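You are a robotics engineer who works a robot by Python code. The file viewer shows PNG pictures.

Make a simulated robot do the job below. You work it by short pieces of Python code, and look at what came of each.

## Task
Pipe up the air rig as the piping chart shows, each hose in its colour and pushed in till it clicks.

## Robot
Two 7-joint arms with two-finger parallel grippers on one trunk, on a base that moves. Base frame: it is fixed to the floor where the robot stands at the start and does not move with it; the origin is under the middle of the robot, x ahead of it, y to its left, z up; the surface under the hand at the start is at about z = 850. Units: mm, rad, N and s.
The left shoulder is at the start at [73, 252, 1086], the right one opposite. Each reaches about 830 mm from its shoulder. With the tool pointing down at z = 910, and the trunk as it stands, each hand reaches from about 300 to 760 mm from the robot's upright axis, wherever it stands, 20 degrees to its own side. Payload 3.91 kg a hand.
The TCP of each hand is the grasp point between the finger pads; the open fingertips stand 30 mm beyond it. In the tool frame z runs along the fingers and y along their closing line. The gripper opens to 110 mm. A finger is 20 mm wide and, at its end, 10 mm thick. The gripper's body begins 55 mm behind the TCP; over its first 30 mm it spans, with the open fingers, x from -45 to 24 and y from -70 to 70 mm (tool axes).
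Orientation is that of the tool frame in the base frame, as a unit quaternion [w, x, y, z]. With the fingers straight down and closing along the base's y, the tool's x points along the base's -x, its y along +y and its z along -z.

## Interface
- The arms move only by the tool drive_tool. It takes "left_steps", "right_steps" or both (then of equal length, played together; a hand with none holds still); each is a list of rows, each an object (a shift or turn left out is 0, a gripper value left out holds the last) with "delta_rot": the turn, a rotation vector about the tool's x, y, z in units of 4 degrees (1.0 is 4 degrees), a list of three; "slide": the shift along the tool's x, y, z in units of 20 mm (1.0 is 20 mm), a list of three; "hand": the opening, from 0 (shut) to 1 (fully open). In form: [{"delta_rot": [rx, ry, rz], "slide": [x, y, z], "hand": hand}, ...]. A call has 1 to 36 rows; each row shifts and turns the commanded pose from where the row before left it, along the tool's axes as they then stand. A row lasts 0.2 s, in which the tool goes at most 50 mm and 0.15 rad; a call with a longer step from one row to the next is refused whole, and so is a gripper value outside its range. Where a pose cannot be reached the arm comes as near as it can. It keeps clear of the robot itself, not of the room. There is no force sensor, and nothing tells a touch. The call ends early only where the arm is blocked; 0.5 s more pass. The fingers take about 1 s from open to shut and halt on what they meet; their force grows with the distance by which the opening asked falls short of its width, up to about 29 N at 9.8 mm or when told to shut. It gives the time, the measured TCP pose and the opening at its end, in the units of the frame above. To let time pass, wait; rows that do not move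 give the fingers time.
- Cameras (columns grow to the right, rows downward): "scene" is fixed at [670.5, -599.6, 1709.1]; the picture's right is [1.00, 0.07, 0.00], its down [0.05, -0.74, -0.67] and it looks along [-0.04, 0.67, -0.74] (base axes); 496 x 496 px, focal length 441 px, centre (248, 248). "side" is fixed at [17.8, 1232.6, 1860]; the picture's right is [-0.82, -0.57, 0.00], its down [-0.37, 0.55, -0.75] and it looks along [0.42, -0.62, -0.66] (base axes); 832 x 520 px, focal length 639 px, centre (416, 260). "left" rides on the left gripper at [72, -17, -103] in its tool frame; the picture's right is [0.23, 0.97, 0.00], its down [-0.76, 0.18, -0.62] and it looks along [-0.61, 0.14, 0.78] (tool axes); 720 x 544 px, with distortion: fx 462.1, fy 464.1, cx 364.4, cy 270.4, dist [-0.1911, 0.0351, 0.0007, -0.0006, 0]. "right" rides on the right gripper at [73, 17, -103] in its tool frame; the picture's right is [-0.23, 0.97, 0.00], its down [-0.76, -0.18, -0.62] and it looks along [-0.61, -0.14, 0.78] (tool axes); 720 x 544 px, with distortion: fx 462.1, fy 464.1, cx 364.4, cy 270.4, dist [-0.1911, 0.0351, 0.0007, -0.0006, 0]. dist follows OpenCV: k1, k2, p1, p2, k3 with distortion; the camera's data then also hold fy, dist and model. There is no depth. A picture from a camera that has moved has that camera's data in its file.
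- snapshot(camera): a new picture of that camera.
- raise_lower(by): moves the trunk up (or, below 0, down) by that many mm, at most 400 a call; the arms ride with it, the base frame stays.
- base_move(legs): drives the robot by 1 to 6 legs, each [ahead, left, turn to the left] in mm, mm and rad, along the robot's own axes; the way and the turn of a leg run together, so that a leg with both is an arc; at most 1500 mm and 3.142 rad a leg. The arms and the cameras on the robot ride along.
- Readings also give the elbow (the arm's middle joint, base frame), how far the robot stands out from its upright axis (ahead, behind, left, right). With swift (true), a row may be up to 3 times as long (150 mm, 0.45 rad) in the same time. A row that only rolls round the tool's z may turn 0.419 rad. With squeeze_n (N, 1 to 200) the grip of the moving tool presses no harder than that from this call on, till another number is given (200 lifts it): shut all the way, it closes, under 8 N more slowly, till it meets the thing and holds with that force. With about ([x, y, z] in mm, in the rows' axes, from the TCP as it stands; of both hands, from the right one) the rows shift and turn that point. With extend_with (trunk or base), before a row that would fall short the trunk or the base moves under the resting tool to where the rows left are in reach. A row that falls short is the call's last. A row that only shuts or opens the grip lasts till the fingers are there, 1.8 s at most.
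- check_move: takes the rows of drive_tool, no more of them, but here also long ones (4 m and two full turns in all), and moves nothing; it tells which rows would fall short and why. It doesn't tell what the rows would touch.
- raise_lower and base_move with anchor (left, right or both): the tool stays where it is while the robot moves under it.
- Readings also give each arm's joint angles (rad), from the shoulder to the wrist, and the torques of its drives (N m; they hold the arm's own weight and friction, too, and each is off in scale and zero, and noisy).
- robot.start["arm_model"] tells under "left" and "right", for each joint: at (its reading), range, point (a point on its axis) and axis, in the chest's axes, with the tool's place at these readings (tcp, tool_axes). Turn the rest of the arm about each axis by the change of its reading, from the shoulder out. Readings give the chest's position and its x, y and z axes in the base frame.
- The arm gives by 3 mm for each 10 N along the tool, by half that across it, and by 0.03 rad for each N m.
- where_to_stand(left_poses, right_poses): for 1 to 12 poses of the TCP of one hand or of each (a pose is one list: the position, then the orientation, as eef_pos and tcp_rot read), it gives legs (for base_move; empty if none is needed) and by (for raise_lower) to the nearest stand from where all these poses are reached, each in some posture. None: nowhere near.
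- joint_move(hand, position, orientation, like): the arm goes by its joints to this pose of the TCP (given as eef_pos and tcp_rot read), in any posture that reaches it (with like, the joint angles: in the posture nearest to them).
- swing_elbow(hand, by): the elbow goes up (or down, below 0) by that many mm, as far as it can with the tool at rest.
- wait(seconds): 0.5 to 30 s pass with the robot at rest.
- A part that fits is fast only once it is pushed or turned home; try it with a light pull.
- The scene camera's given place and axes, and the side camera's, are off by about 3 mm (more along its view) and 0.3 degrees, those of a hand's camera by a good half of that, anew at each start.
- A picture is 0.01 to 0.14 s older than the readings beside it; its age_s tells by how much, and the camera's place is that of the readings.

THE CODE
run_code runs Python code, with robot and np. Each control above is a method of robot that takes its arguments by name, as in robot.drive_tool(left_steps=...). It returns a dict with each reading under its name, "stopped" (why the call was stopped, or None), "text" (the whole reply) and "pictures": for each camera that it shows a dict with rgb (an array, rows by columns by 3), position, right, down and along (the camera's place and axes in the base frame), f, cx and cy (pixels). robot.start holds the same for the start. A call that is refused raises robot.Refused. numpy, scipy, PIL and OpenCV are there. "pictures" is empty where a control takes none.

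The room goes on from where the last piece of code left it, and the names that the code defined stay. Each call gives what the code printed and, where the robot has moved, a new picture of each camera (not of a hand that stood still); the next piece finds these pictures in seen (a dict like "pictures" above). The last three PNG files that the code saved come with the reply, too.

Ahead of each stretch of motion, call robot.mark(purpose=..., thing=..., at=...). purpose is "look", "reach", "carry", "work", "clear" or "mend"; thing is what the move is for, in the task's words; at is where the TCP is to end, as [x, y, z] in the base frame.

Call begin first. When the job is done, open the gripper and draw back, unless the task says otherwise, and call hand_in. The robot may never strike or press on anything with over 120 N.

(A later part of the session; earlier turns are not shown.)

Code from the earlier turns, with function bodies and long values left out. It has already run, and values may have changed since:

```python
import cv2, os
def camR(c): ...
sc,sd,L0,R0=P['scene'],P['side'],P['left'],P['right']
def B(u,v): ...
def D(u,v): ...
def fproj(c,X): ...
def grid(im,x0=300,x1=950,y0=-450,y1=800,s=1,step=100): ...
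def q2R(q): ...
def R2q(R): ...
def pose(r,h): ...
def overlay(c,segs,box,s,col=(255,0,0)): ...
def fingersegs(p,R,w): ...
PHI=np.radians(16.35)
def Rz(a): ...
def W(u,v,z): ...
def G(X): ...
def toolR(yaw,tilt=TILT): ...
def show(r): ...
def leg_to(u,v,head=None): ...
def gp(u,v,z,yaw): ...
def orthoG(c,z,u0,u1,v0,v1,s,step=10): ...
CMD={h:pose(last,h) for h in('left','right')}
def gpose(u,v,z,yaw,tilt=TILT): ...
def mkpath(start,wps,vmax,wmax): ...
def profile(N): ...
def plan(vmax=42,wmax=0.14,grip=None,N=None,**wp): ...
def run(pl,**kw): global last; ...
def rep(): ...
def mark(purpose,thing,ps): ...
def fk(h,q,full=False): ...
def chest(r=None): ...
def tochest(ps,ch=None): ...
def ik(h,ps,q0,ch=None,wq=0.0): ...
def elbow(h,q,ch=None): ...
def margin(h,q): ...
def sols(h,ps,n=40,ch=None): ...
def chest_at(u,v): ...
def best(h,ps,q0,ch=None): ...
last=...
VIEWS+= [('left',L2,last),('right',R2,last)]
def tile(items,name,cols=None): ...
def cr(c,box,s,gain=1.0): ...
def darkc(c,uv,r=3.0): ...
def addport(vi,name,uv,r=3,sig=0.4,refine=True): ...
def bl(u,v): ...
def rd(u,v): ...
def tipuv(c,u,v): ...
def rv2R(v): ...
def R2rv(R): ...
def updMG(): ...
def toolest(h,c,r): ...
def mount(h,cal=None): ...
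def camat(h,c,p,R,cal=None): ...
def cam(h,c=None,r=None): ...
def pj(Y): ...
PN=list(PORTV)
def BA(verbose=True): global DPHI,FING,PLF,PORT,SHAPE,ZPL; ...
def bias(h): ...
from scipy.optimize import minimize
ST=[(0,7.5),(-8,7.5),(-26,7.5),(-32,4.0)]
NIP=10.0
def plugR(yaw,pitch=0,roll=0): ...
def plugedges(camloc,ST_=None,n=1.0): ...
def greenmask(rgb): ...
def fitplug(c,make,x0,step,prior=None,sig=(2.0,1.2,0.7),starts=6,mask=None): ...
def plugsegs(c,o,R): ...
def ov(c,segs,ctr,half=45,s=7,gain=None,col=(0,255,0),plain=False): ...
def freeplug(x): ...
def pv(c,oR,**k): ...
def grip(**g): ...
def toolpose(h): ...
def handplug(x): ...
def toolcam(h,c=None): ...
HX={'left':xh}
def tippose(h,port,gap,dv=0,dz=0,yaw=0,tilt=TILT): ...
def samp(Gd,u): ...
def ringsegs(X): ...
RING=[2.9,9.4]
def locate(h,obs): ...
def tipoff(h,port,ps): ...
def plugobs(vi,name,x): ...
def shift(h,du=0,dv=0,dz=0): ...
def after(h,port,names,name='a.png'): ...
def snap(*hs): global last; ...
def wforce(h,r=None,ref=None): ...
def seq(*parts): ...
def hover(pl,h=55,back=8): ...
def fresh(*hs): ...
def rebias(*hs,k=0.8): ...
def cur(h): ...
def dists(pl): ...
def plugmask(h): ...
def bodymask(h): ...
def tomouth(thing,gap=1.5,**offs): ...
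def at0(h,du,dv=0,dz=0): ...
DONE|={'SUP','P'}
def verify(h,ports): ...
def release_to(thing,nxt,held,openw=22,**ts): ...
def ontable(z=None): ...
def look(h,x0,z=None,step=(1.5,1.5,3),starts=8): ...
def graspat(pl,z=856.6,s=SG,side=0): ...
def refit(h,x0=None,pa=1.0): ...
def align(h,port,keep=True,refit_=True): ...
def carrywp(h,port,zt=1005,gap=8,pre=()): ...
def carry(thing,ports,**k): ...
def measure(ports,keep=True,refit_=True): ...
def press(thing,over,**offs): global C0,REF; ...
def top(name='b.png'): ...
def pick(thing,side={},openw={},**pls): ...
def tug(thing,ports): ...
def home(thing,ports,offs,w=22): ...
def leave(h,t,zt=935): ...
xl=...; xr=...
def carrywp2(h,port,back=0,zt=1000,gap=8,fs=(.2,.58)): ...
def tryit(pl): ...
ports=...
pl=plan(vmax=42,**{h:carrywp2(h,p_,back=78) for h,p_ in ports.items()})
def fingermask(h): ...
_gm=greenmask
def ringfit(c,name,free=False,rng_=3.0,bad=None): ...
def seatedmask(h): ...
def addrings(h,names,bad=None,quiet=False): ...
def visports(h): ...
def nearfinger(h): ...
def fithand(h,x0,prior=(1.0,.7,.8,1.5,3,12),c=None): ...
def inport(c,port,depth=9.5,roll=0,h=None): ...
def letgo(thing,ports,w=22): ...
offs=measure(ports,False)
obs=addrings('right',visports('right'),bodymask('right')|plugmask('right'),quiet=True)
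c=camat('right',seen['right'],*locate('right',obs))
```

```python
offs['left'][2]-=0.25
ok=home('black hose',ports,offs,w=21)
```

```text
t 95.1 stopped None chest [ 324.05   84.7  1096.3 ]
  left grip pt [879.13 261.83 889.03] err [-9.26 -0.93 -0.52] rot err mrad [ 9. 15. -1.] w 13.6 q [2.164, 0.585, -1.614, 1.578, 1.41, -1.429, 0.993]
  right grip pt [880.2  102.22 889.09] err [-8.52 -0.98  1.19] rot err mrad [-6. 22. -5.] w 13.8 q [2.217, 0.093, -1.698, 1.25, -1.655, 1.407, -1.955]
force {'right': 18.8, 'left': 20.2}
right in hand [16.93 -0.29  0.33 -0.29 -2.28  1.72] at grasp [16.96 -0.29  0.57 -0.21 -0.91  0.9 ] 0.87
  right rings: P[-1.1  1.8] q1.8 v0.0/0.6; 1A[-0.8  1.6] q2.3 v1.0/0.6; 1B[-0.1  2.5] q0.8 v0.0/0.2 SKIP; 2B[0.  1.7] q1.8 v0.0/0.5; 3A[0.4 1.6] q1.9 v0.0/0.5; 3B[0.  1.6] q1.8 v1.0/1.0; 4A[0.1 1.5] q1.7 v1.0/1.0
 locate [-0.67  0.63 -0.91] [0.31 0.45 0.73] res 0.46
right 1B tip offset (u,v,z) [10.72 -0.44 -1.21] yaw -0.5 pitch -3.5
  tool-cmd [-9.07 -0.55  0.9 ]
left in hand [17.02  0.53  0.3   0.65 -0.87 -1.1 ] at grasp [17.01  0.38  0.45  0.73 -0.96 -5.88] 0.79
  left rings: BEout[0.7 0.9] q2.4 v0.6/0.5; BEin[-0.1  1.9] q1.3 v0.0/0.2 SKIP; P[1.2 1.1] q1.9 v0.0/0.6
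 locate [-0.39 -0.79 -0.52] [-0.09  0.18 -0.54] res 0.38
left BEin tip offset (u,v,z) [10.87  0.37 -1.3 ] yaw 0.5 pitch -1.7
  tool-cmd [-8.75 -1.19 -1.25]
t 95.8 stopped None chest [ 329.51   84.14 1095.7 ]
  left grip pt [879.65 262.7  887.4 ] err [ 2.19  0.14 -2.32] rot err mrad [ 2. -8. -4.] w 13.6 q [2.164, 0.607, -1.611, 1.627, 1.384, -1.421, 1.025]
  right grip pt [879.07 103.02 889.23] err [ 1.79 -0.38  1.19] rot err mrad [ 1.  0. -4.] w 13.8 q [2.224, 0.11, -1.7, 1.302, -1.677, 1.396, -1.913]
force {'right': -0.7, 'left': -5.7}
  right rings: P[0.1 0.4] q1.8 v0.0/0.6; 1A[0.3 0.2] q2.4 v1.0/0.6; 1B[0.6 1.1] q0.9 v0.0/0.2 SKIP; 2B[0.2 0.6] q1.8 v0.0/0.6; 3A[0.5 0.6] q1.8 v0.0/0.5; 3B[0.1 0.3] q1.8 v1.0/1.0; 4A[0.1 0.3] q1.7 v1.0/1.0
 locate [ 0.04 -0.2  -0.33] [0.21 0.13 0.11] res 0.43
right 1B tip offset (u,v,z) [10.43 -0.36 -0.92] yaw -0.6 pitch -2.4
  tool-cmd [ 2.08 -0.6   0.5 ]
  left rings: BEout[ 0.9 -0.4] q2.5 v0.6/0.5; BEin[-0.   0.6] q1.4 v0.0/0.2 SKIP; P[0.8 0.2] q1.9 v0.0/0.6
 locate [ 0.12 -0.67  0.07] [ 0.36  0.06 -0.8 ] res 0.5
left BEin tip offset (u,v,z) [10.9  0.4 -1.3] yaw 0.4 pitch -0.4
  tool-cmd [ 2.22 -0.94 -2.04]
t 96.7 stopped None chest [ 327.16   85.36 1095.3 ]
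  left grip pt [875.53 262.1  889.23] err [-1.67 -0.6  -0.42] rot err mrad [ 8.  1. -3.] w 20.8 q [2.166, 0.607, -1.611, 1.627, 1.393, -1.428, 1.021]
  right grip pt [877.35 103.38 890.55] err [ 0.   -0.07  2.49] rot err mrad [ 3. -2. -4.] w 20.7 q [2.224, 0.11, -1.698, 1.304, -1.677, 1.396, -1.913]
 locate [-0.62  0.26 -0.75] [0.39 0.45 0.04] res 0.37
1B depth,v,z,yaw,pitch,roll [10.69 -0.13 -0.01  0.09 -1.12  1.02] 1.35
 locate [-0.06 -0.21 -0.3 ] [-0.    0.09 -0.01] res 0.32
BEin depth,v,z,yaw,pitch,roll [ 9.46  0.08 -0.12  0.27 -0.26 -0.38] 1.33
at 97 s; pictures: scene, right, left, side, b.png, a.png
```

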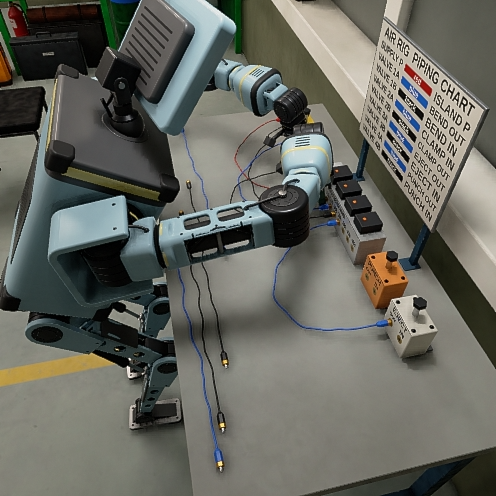

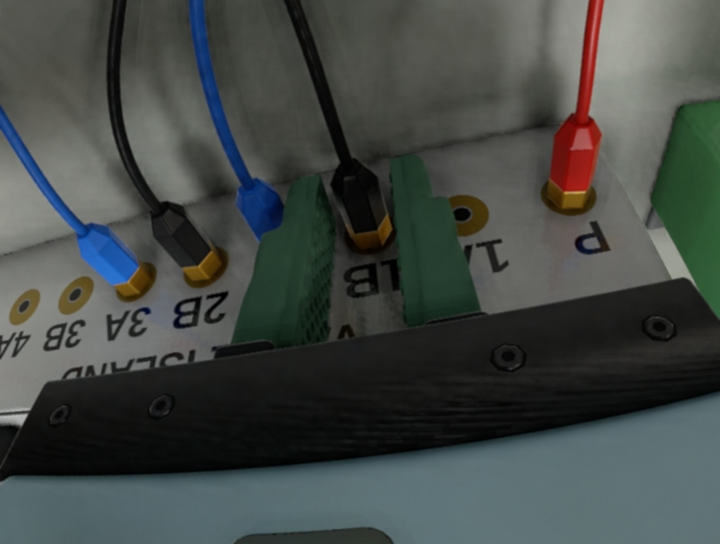

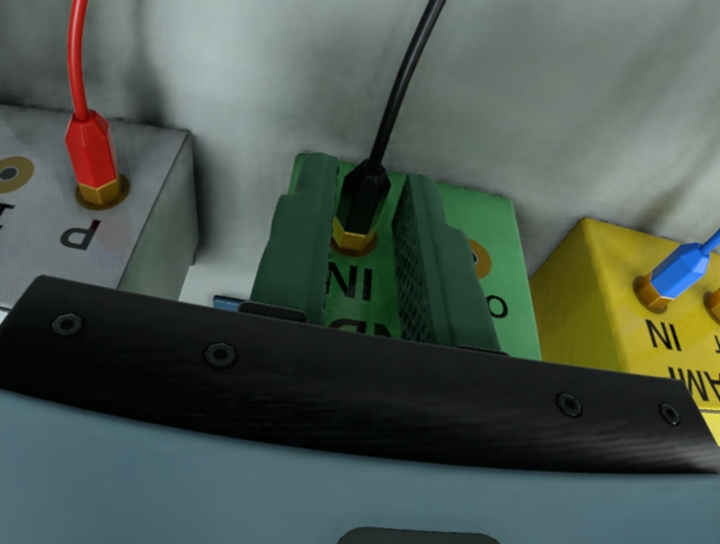

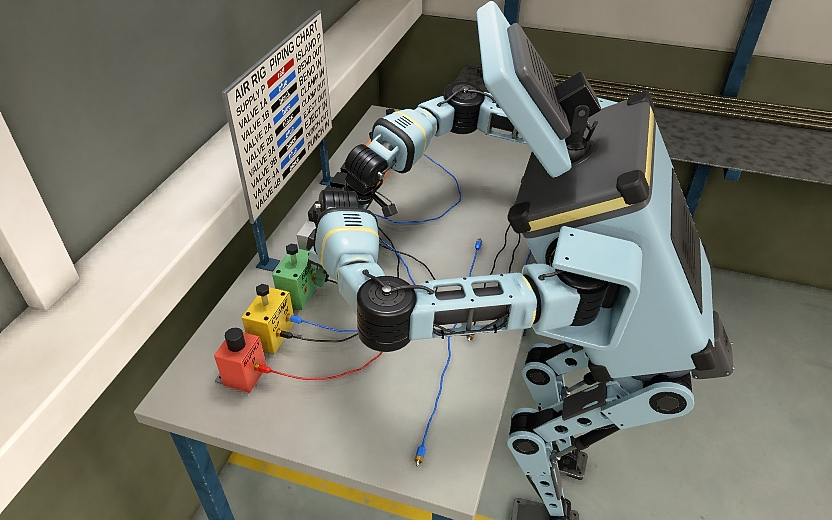

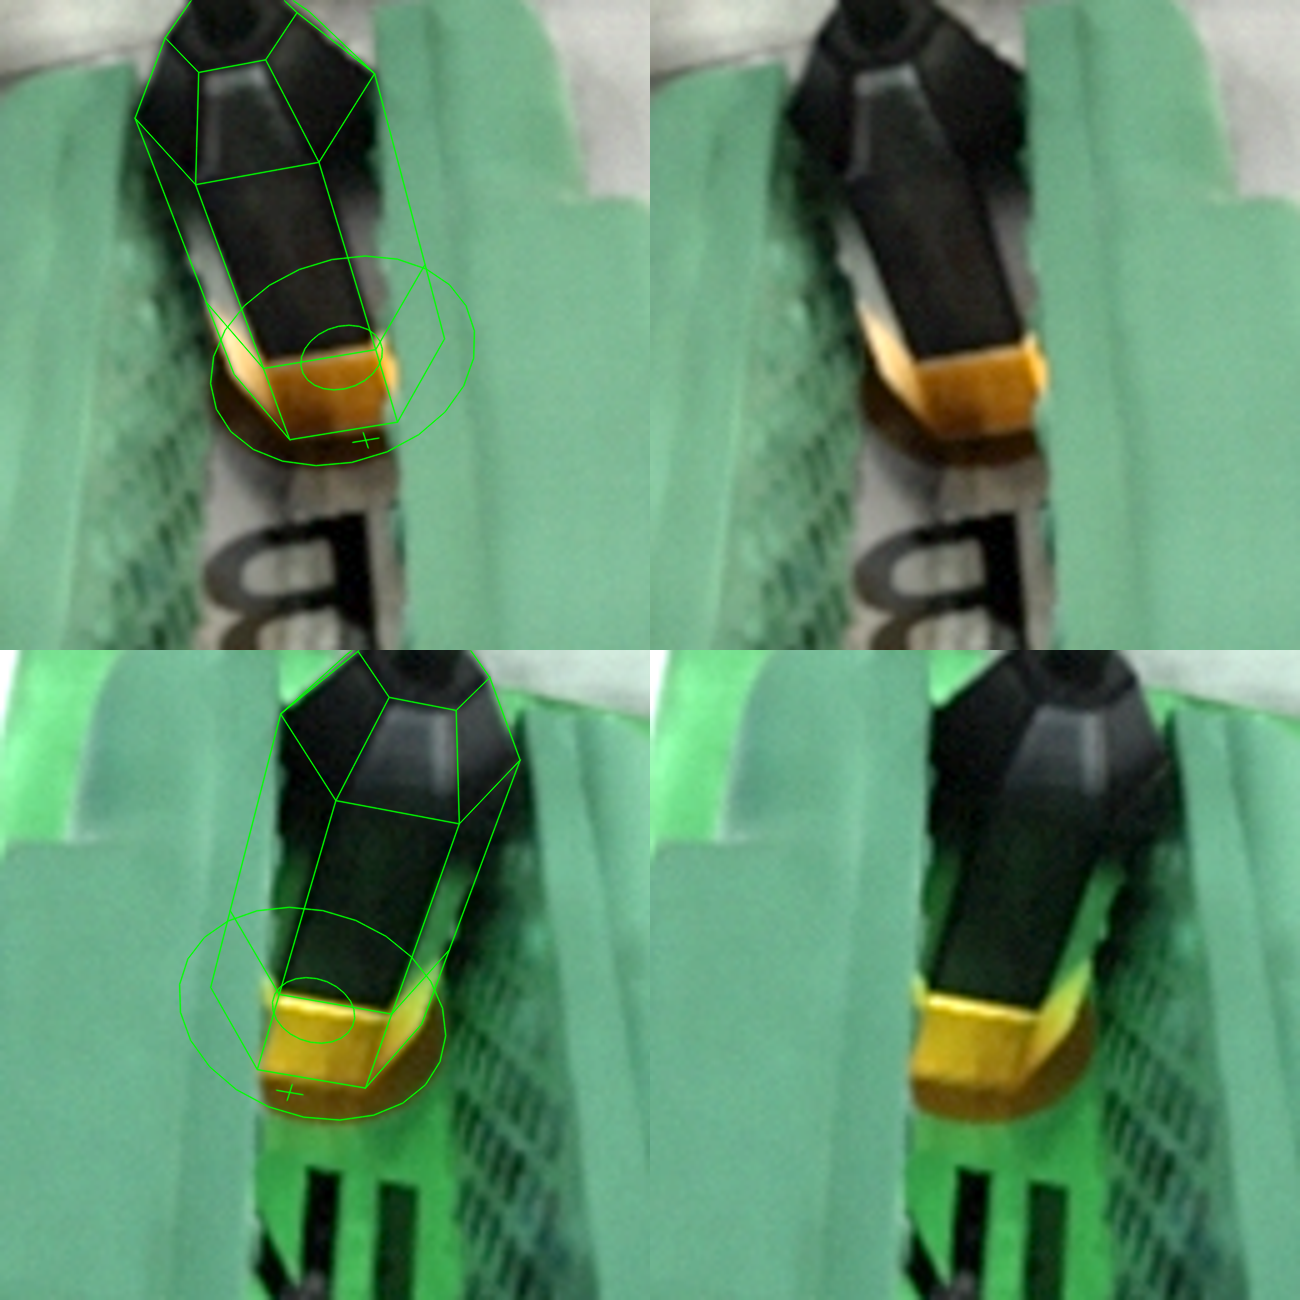

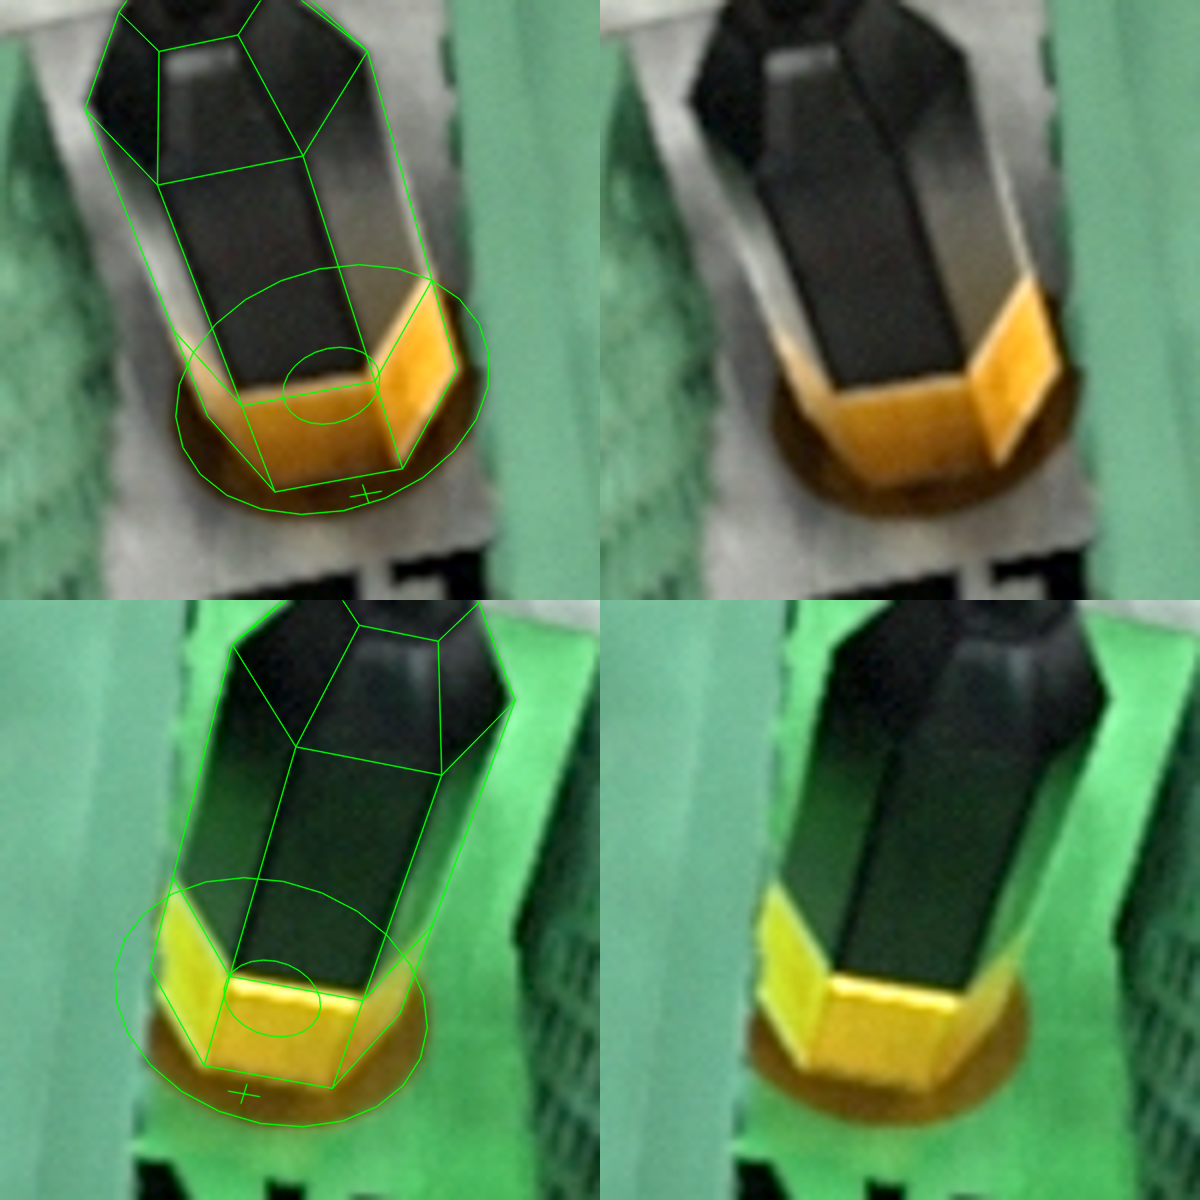

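```python
cL0=cam('left',L0,robot.start); cR0=cam('right',R0,robot.start)
REST={}; ims=[]
for n,c,x0 in[('b1L',cL0,(543,606,92)),('b1R',cR0,(580,-13,-88)),('bCL',cL0,(527,299,90)),('bDL',cL0,(489,172,90)),('bCR',cR0,(528,-318,-90)),('bDR',cR0,(497,-445,-90)),('b4R',cR0,(481,-515,-88))]:
    x,s=fitplug(c,ontable(),x0,(2,2,3),starts=12,sig=(2,1.2,.7)); REST[n]=x; print(n,x,round(s,2)); ims.append(pv(c,ontable()(x),half=30,s=5))
tile(ims,'c.png',4)
bl_=REST['b1L']; br_=REST['b1R']
if release_to('black hose','blue hose',[],right=hover(br_),left=hover(bl_)):
    xl,a=look('left',bl_); xr,b=look('right',br_); tile([a,b],'a.png'); top()
```

```text
b1L [541.86 605.96  94.28] 1.73
b1R [582.6  -12.33 -85.52] 1.69
bCL [526.59 300.6   89.98] 1.86
bDL [489.81 171.67  90.02] 1.84
bCR [ 526.84 -319.28  -91.57] 1.67
bDR [ 498.21 -448.37  -74.35] 1.24
b4R [ 480.69 -510.25  -87.61] 1.53
every row is in reach
t 100.3 stopped None chest [ 327.91   85.45 1097.5 ]
  left grip pt [543.29 581.15 911.84] err [-0.44 -0.4   0.24] rot err mrad [ 0. -2. -0.] w 31.8 q [2.332, 1.857, -1.621, 2.429, 1.438, -1.88, 2.166]
  right grip pt [582.37  12.07 912.43] err [ 1.58 -0.07  0.84] rot err mrad [ 2. -4. -0.] w 31.7 q [2.423, 0.262, -1.703, 2.255, -1.285, 1.593, 0.304]
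left plug [542.59 607.19  93.56  -1.65] 1.67
right plug [582.86 -12.43 -85.83  -0.91] 1.45
at 100 s; pictures: scene, right, left, side, c.png, a.png, b.png
```

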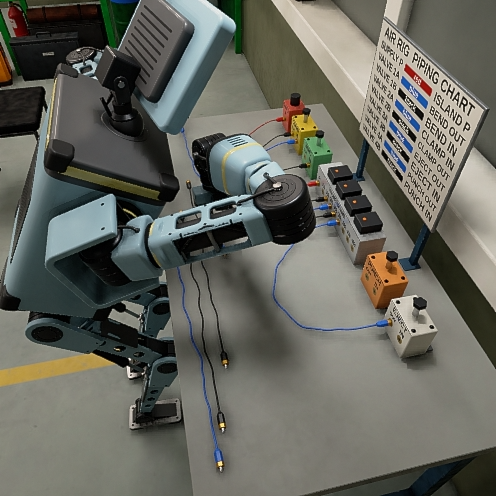

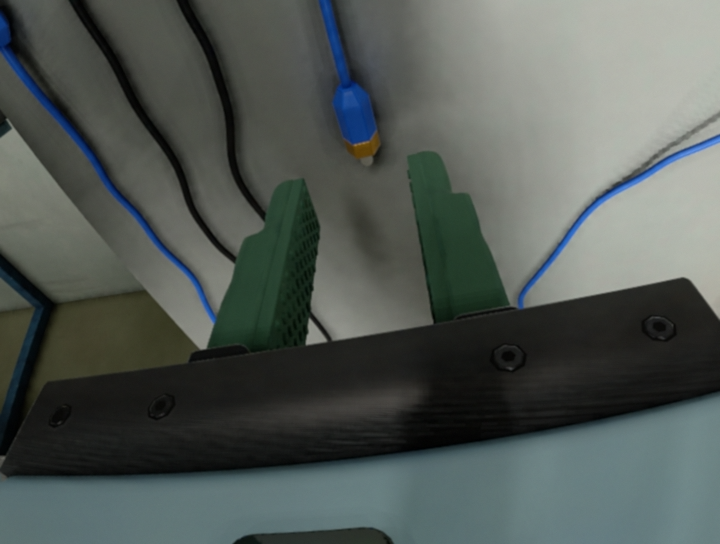

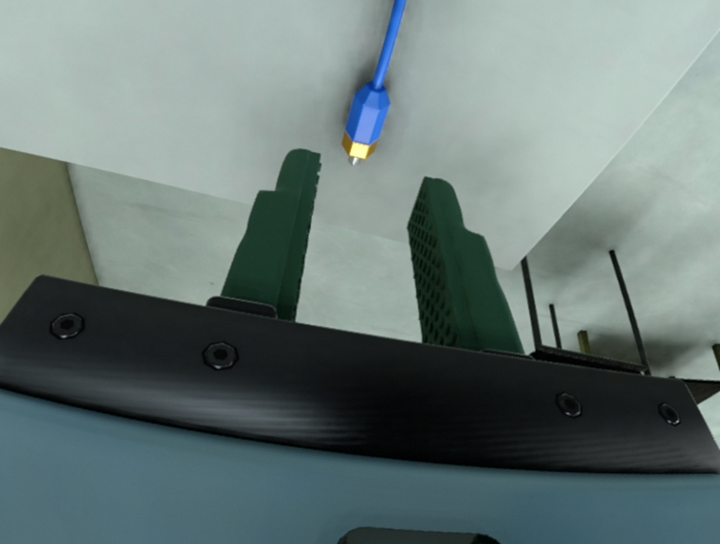

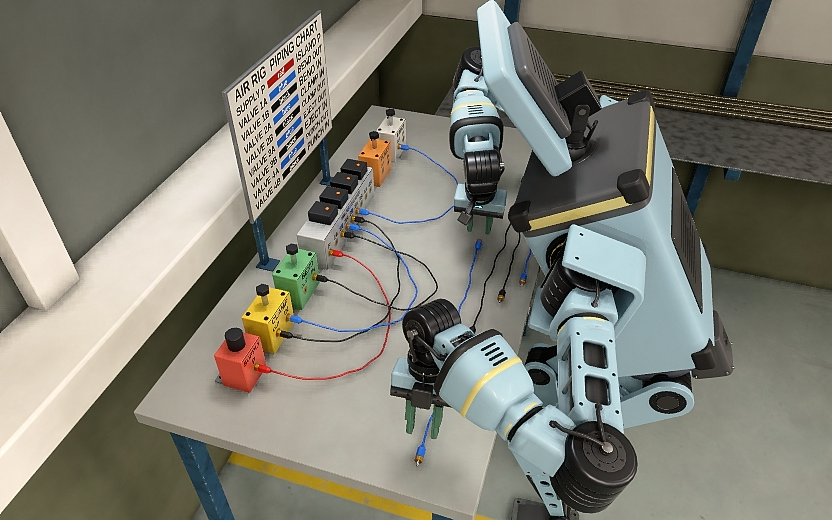

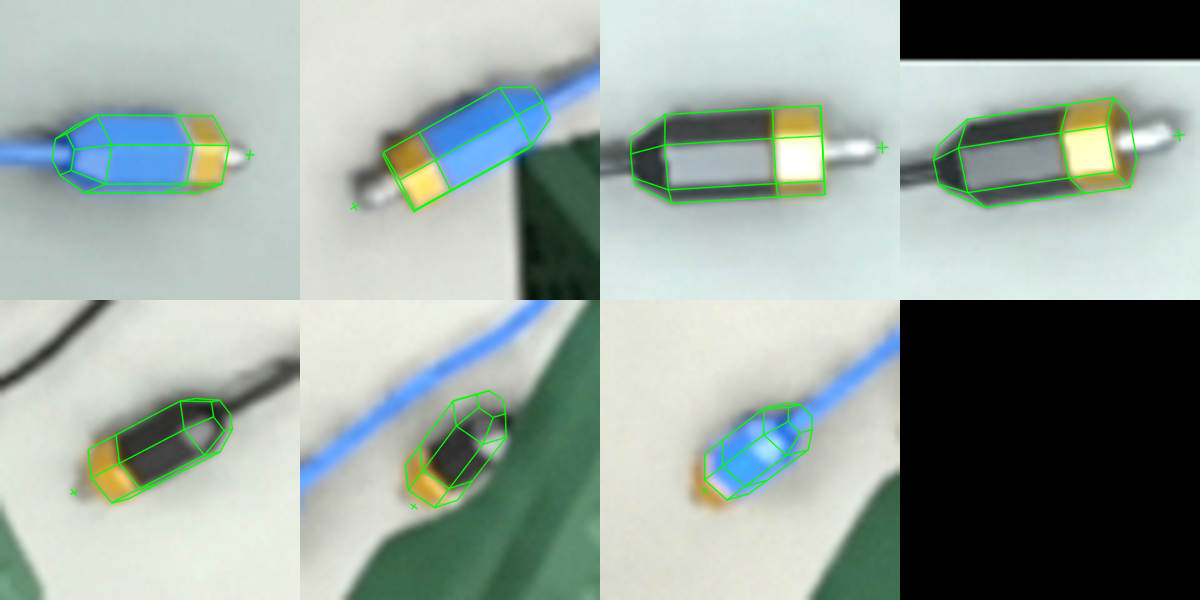

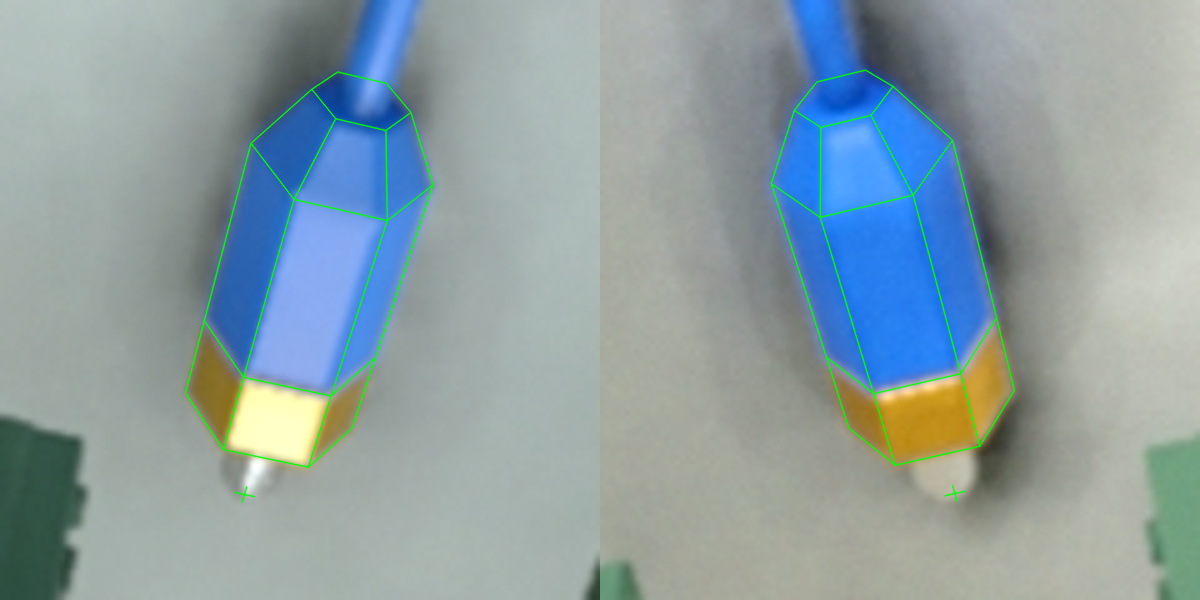

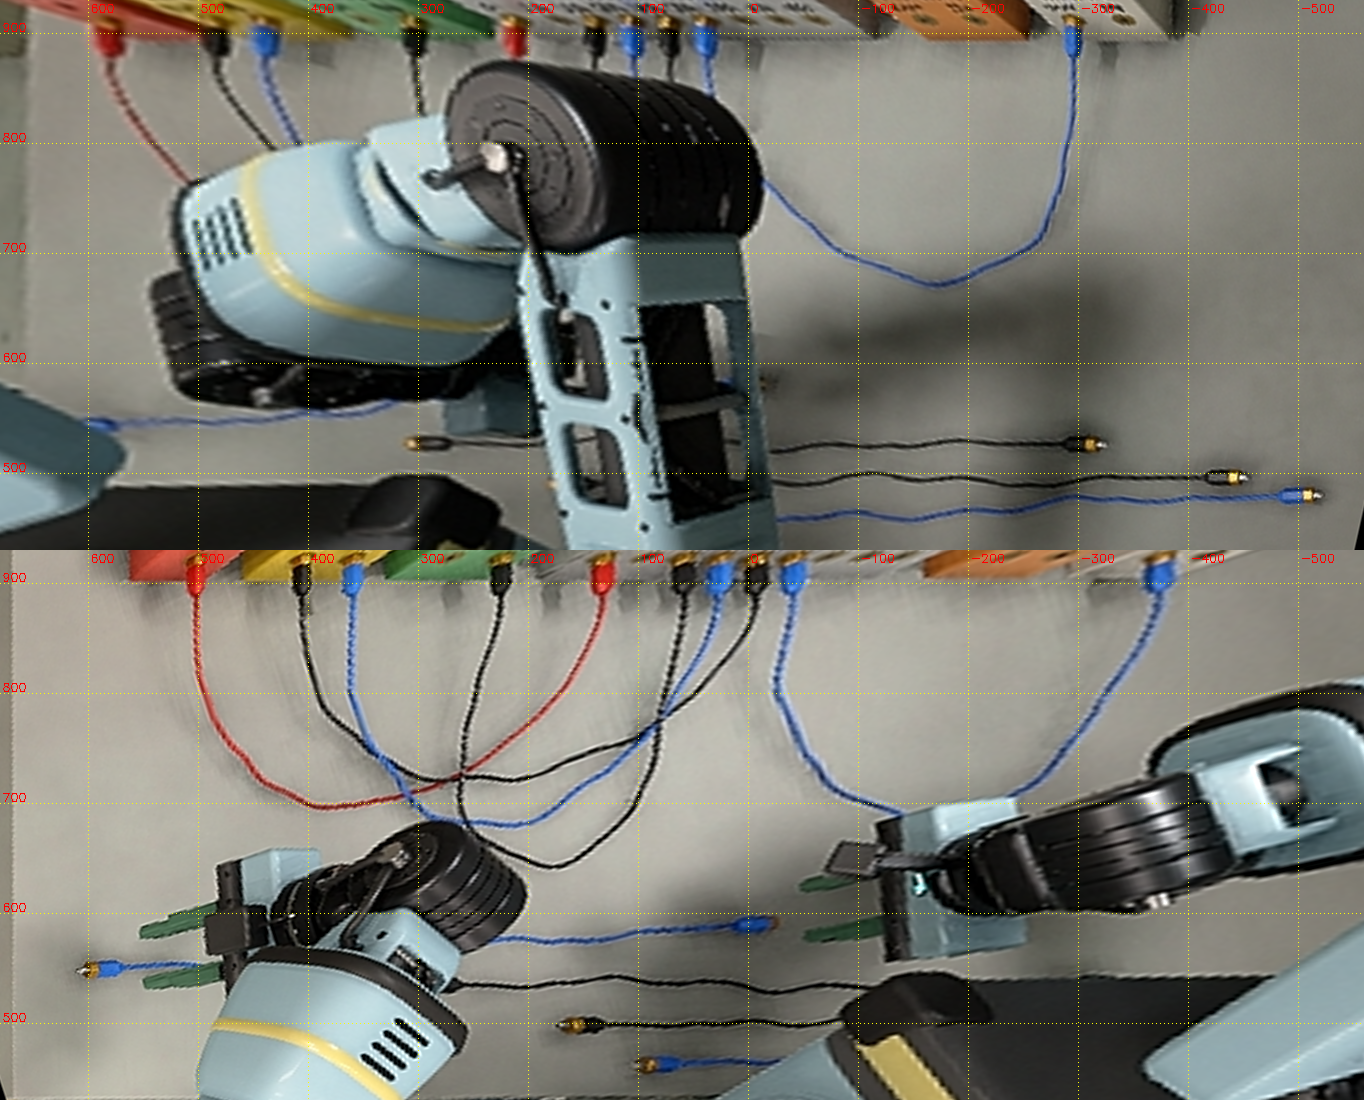

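```python
if pick('blue hose',left=xl,right=xr):
    ports={'right':'1A','left':'BEout'}
    pl=plan(vmax=42,**{h:carrywp2(h,p_,zt=1005) for h,p_ in ports.items()})
    if tryit(pl):
        mark('carry','blue hose',pl[1]['right']); run(pl); fresh(*ports); offs=measure(ports)
```

```text
every row is in reach
t 102.1 stopped None chest [ 328.55   85.47 1095.3 ]
  left grip pt [543.22 591.4  855.54] err [-0.39  0.66 -0.26] rot err mrad [ 0. -0.  1.] w 13.8 q [2.236, 1.89, -1.74, 2.416, 1.286, -1.709, 2.136]
  right grip pt [582.3    3.98 855.46] err [ 0.63  0.06 -0.36] rot err mrad [-4. -2. -8.] w 14.1 q [2.34, 0.257, -1.824, 2.274, -1.433, 1.529, 0.34]
left expected in hand [15.32 -0.32  1.51  0.    0.    0.  ]
left in hand [14.26  0.39  1.02  0.82 -0.65  0.47] 1.37
right expected in hand [16.59 -0.44  1.38  0.    0.    0.  ]
right in hand [16.43 -0.31  1.34 -0.38 -1.28 51.16] 1.34
rows 17 max dist 585.0 min 170.0
every row is in reach
t 106.0 stopped None chest [ 328.45   85.5  1095.5 ]
  left grip pt [862.2  304.88 888.44] err [-1.33 -0.39 -0.01] rot err mrad [ 3.  0. -4.] w 13.8 q [2.157, 0.733, -1.592, 1.714, 1.388, -1.433, 0.981]
  right grip pt [861.77 135.52 888.05] err [ 0.33  0.45 -0.2 ] rot err mrad [ 1. -2. -2.] w 14.1 q [2.208, 0.04, -1.667, 1.29, -1.703, 1.431, -1.861]
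right in hand [16.62 -0.15  1.13 -0.67 -1.75 54.52] at grasp [16.43 -0.31  1.34 -0.38 -1.28 51.16] 1.03
  right rings: BEin[-0.3  0.3] q1.5 v0.0/0.4; P[0.9 0.2] q1.8 v0.0/0.4; 1A[0.8 0.1] q1.7 v0.5/0.4; 2A[0.7 0.4] q1.6 v0.0/0.4; 2B[1.1 0.4] q1.7 v0.0/0.5; 3A[1.4 0.5] q1.7 v0.0/0.5; 3B[ 1.1 -0. ] q1.8 v1.0/0.8
 locate [-0.49 -0.61  0.2 ] [-0.2  -0.01  0.39] res 0.63
right 1A tip offset (u,v,z) [-7.82 -0.08  0.34] yaw -0.8 pitch -1.7
  tool-cmd [-0.04 -0.11  0.58]
left in hand [14.46  0.29  0.64  0.84 -1.13  0.66] at grasp [14.26  0.39  1.02  0.82 -0.65  0.47] 1.13
  left rings: BEout[ 0.7 -0.6] q2.3 v0.6/0.4; BEin[0.4 0.1] q1.8 v0.0/0.6
 locate [ 0.27 -0.52  0.13] [ 0.2  -0.05 -0.4 ] res 0.76
left BEout tip offset (u,v,z) [-8.4  -0.88 -0.95] yaw 0.7 pitch -1.1
  tool-cmd [-0.61 -0.79 -0.5 ]
at 106 s; pictures: scene, right, left, side, c.png, a.png
```

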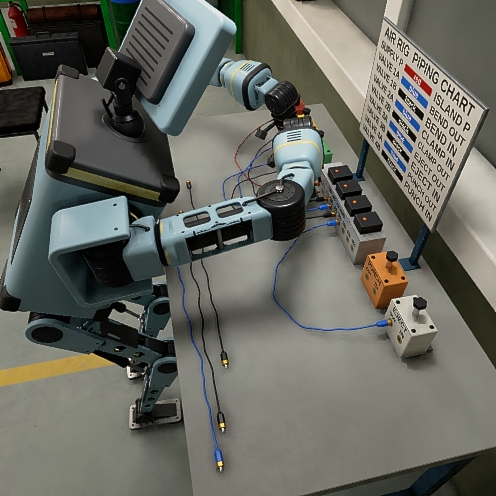

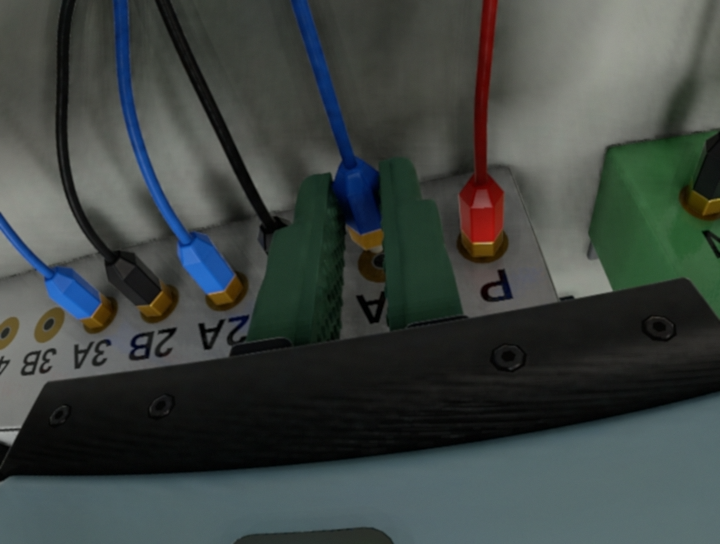

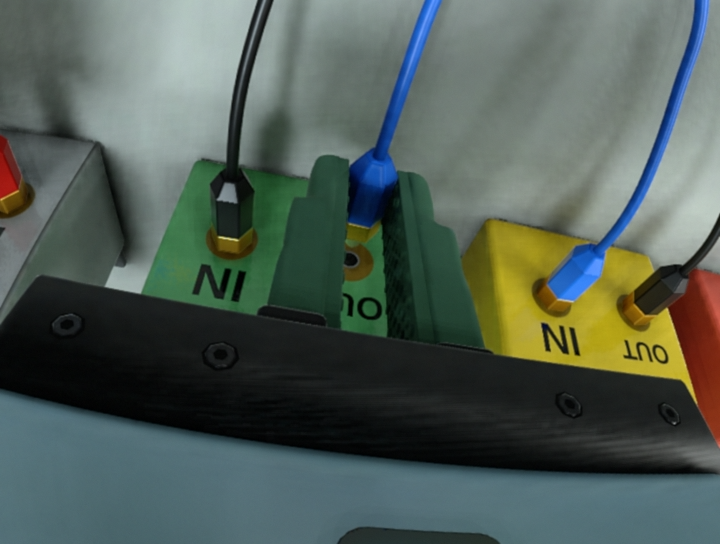

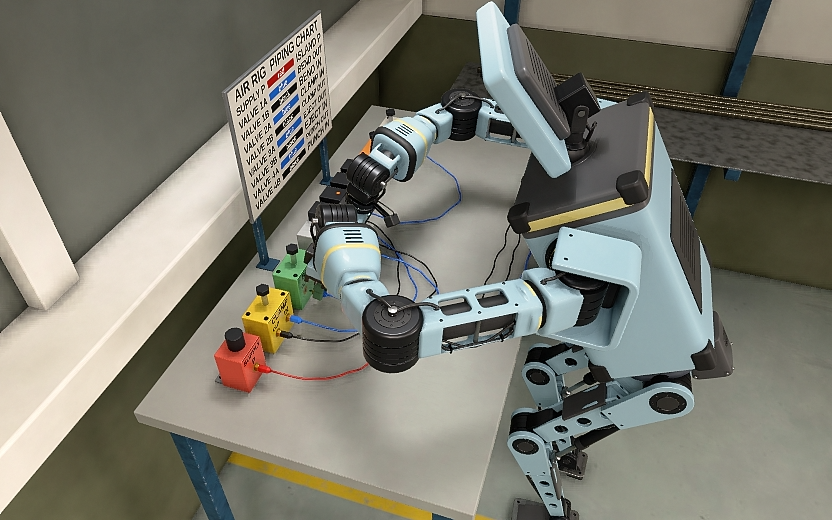

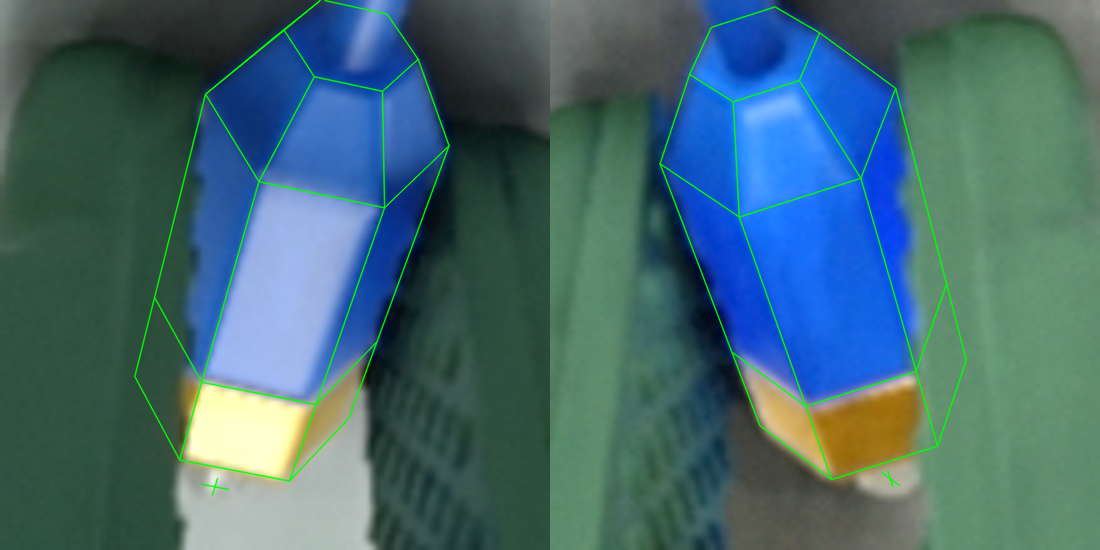

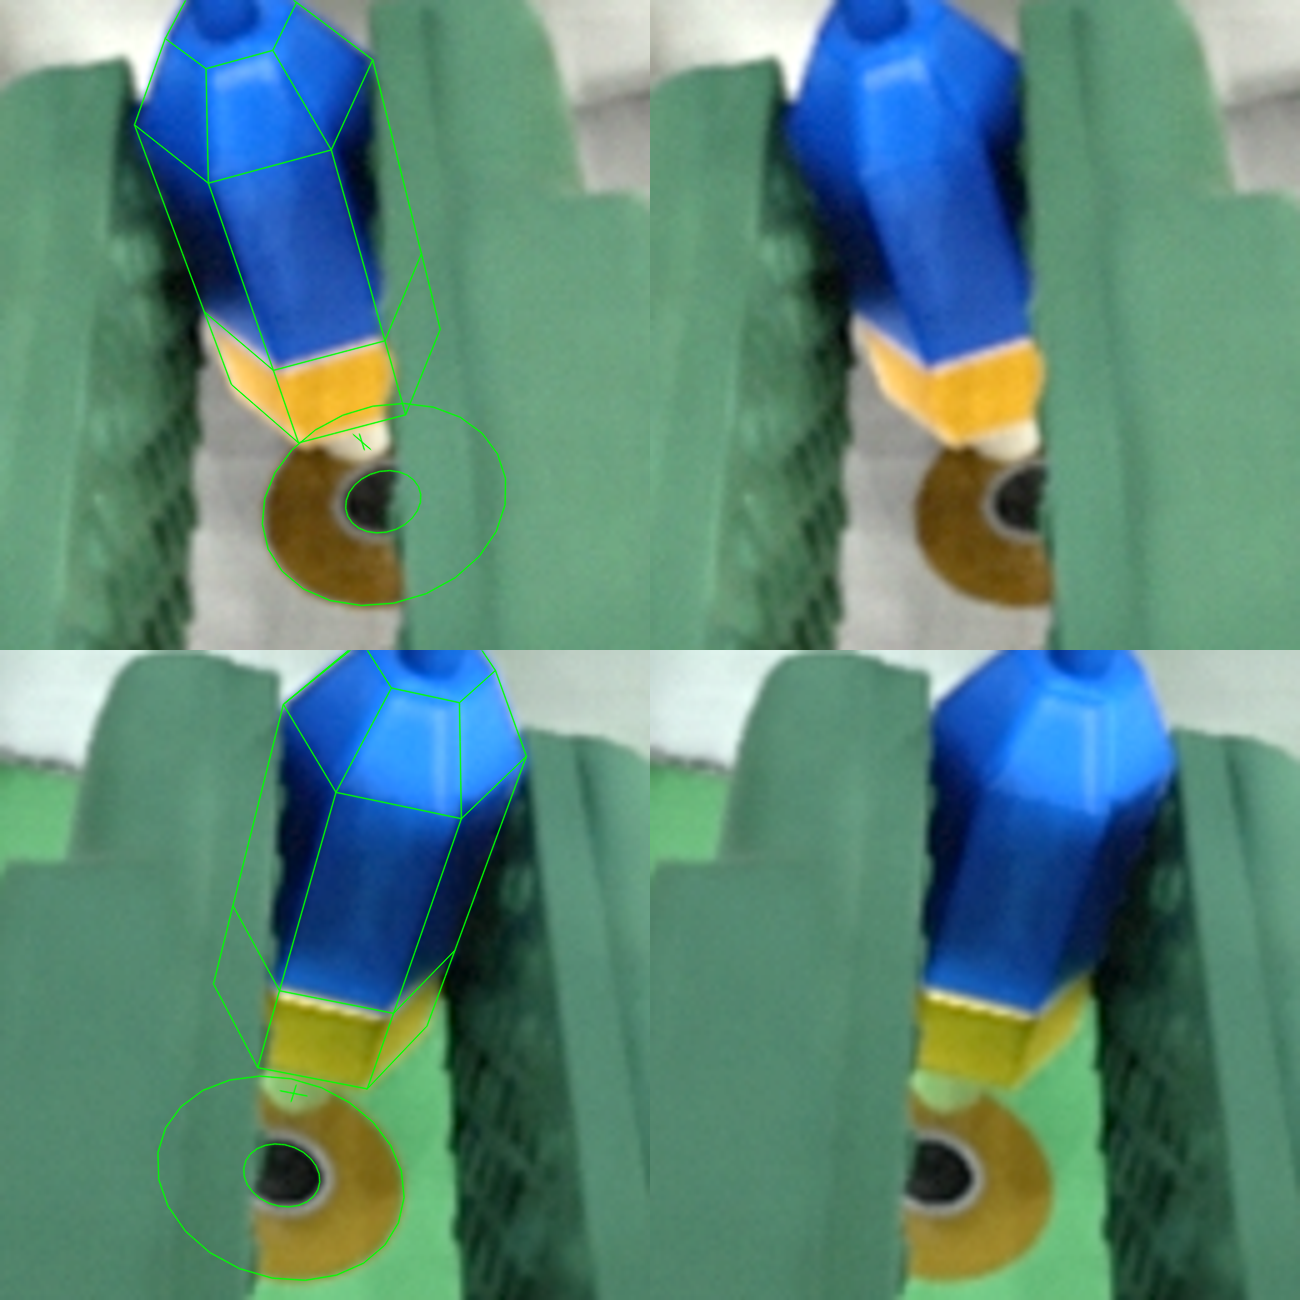

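```python
TUG={'left':3.2,'right':4.0}
offs['left'][1]-=0.2
ok=home('blue hose',ports,offs,w=21)
```

```text
t 107.8 stopped None chest [ 324.42   83.14 1095.9 ]
  left grip pt [881.28 307.11 889.4 ] err [-10.53   0.24   0.74] rot err mrad [ 7. 20. -8.] w 13.8 q [2.145, 0.681, -1.581, 1.588, 1.408, -1.438, 0.901]
  right grip pt [877.92 135.16 889.6 ] err [-11.17   0.45   2.44] rot err mrad [-4. 19. -3.] w 14.1 q [2.194, -0.003, -1.662, 1.148, -1.679, 1.433, -1.963]
force {'right': 16.3, 'left': 25.1}
right in hand [16.91 -0.19  1.33 -0.71 -0.92 54.57] at grasp [16.43 -0.31  1.34 -0.38 -1.28 51.16] 1.04
  right rings: P[-0.2  0.5] q1.7 v0.0/0.5; 1A[-0.3  0.9] q1.0 v0.0/0.2 SKIP; 2A[-0.3  0.6] q1.7 v0.0/0.5; 2B[-0.1  0.7] q1.5 v0.0/0.4; 3A[0.1 0.8] q1.5 v0.0/0.4; 3B[-1.8 -0. ] q1.7 v1.0/1.0
 locate [ 0.38  0.18 -0.74] [0.62 0.26 2.05] res 1.09
right 1A tip offset (u,v,z) [ 9.7  -0.54 -0.18] yaw -0.8 pitch -2.1
  tool-cmd [-10.47  -0.26   1.39]
left in hand [14.56  0.34  0.75  0.92 -0.64  1.7 ] at grasp [14.26  0.39  1.02  0.82 -0.65  0.47] 1.05
  left rings: BEout[-1.   1.1] q1.4 v0.0/0.2 SKIP; BEin[0.2 0.3] q1.7 v0.0/0.6
 locate [-0.14 -0.11 -0.12] [ 0.01  0.06 -0.08] res 0.16
left BEout tip offset (u,v,z) [10.14  0.22 -0.79] yaw 0.5 pitch -1.8
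  tool-cmd [-10.44  -1.23  -0.25]
t 108.9 stopped None chest [ 330.85   83.02 1094.3 ]
  left grip pt [882.12 305.99 888.57] err [ 3.17 -0.86 -0.26] rot err mrad [ 5. -4. -3.] w 13.8 q [2.143, 0.705, -1.576, 1.641, 1.382, -1.428, 0.934]
  right grip pt [879.16 135.09 887.38] err [4.25 0.28 0.04] rot err mrad [ 1. -6. -8.] w 14.1 q [2.201, 0.017, -1.667, 1.213, -1.707, 1.421, -1.911]
force {'right': -4.8, 'left': -3.5}
  right rings: P[-0.6  0.6] q1.7 v0.0/0.5; 1A[-0.2  1.2] q1.0 v0.0/0.2 SKIP; 2A[-0.1  0.6] q1.8 v0.0/0.5; 2B[0.2 0.6] q1.7 v0.0/0.5; 3A[0.5 0.6] q1.6 v0.0/0.5; 3B[-0.6  0.2] q1.7 v1.0/0.9
 locate [-0.19  0.31 -0.28] [-0.02  0.1   1.15] res 0.77
right 1A tip offset (u,v,z) [10.36 -0.74 -0.4 ] yaw -1.1 pitch -0.5
  tool-cmd [ 4.32 -0.35  0.23]
  left rings: BEout[-0.4  0.9] q1.4 v0.0/0.2 SKIP; BEin[0.6 0.3] q1.7 v0.0/0.6
 locate [-0.16 -0.45 -0.06] [-0.09  0.02 -0.15] res 0.36
left BEout tip offset (u,v,z) [ 9.96  0.45 -0.67] yaw 0.7 pitch -0.4
  tool-cmd [ 2.27 -1.07 -0.88]
t 109.5 stopped None chest [ 328.74   84.37 1093.9 ]
  left grip pt [878.03 306.78 887.58] err [-0.97 -0.06 -1.26] rot err mrad [ 4. -6. -3.] w 20.9 q [2.142, 0.709, -1.578, 1.648, 1.379, -1.426, 0.937]
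  right grip pt [876.11 135.41 887.95] err [1.3  0.52 0.64] rot err mrad [ 3. -2. -6.] w 21.0 q [2.199, 0.021, -1.663, 1.218, -1.7, 1.424, -1.909]
 locate [-0.1  -0.2  -0.16] [-0.28 -0.02  0.62] res 0.59
1A depth,v,z,yaw,pitch,roll [ 9.9  -0.06  0.03 -0.46 -0.48 52.48] 1.5
 locate [-0.31 -0.41 -0.44] [-0.05  0.16 -0.16] res 0.32
BEout depth,v,z,yaw,pitch,roll [ 9.81  0.02 -0.03  0.08  0.2   3.48] 1.49
at 110 s; pictures: scene, right, left, side, b.png, a.png
```

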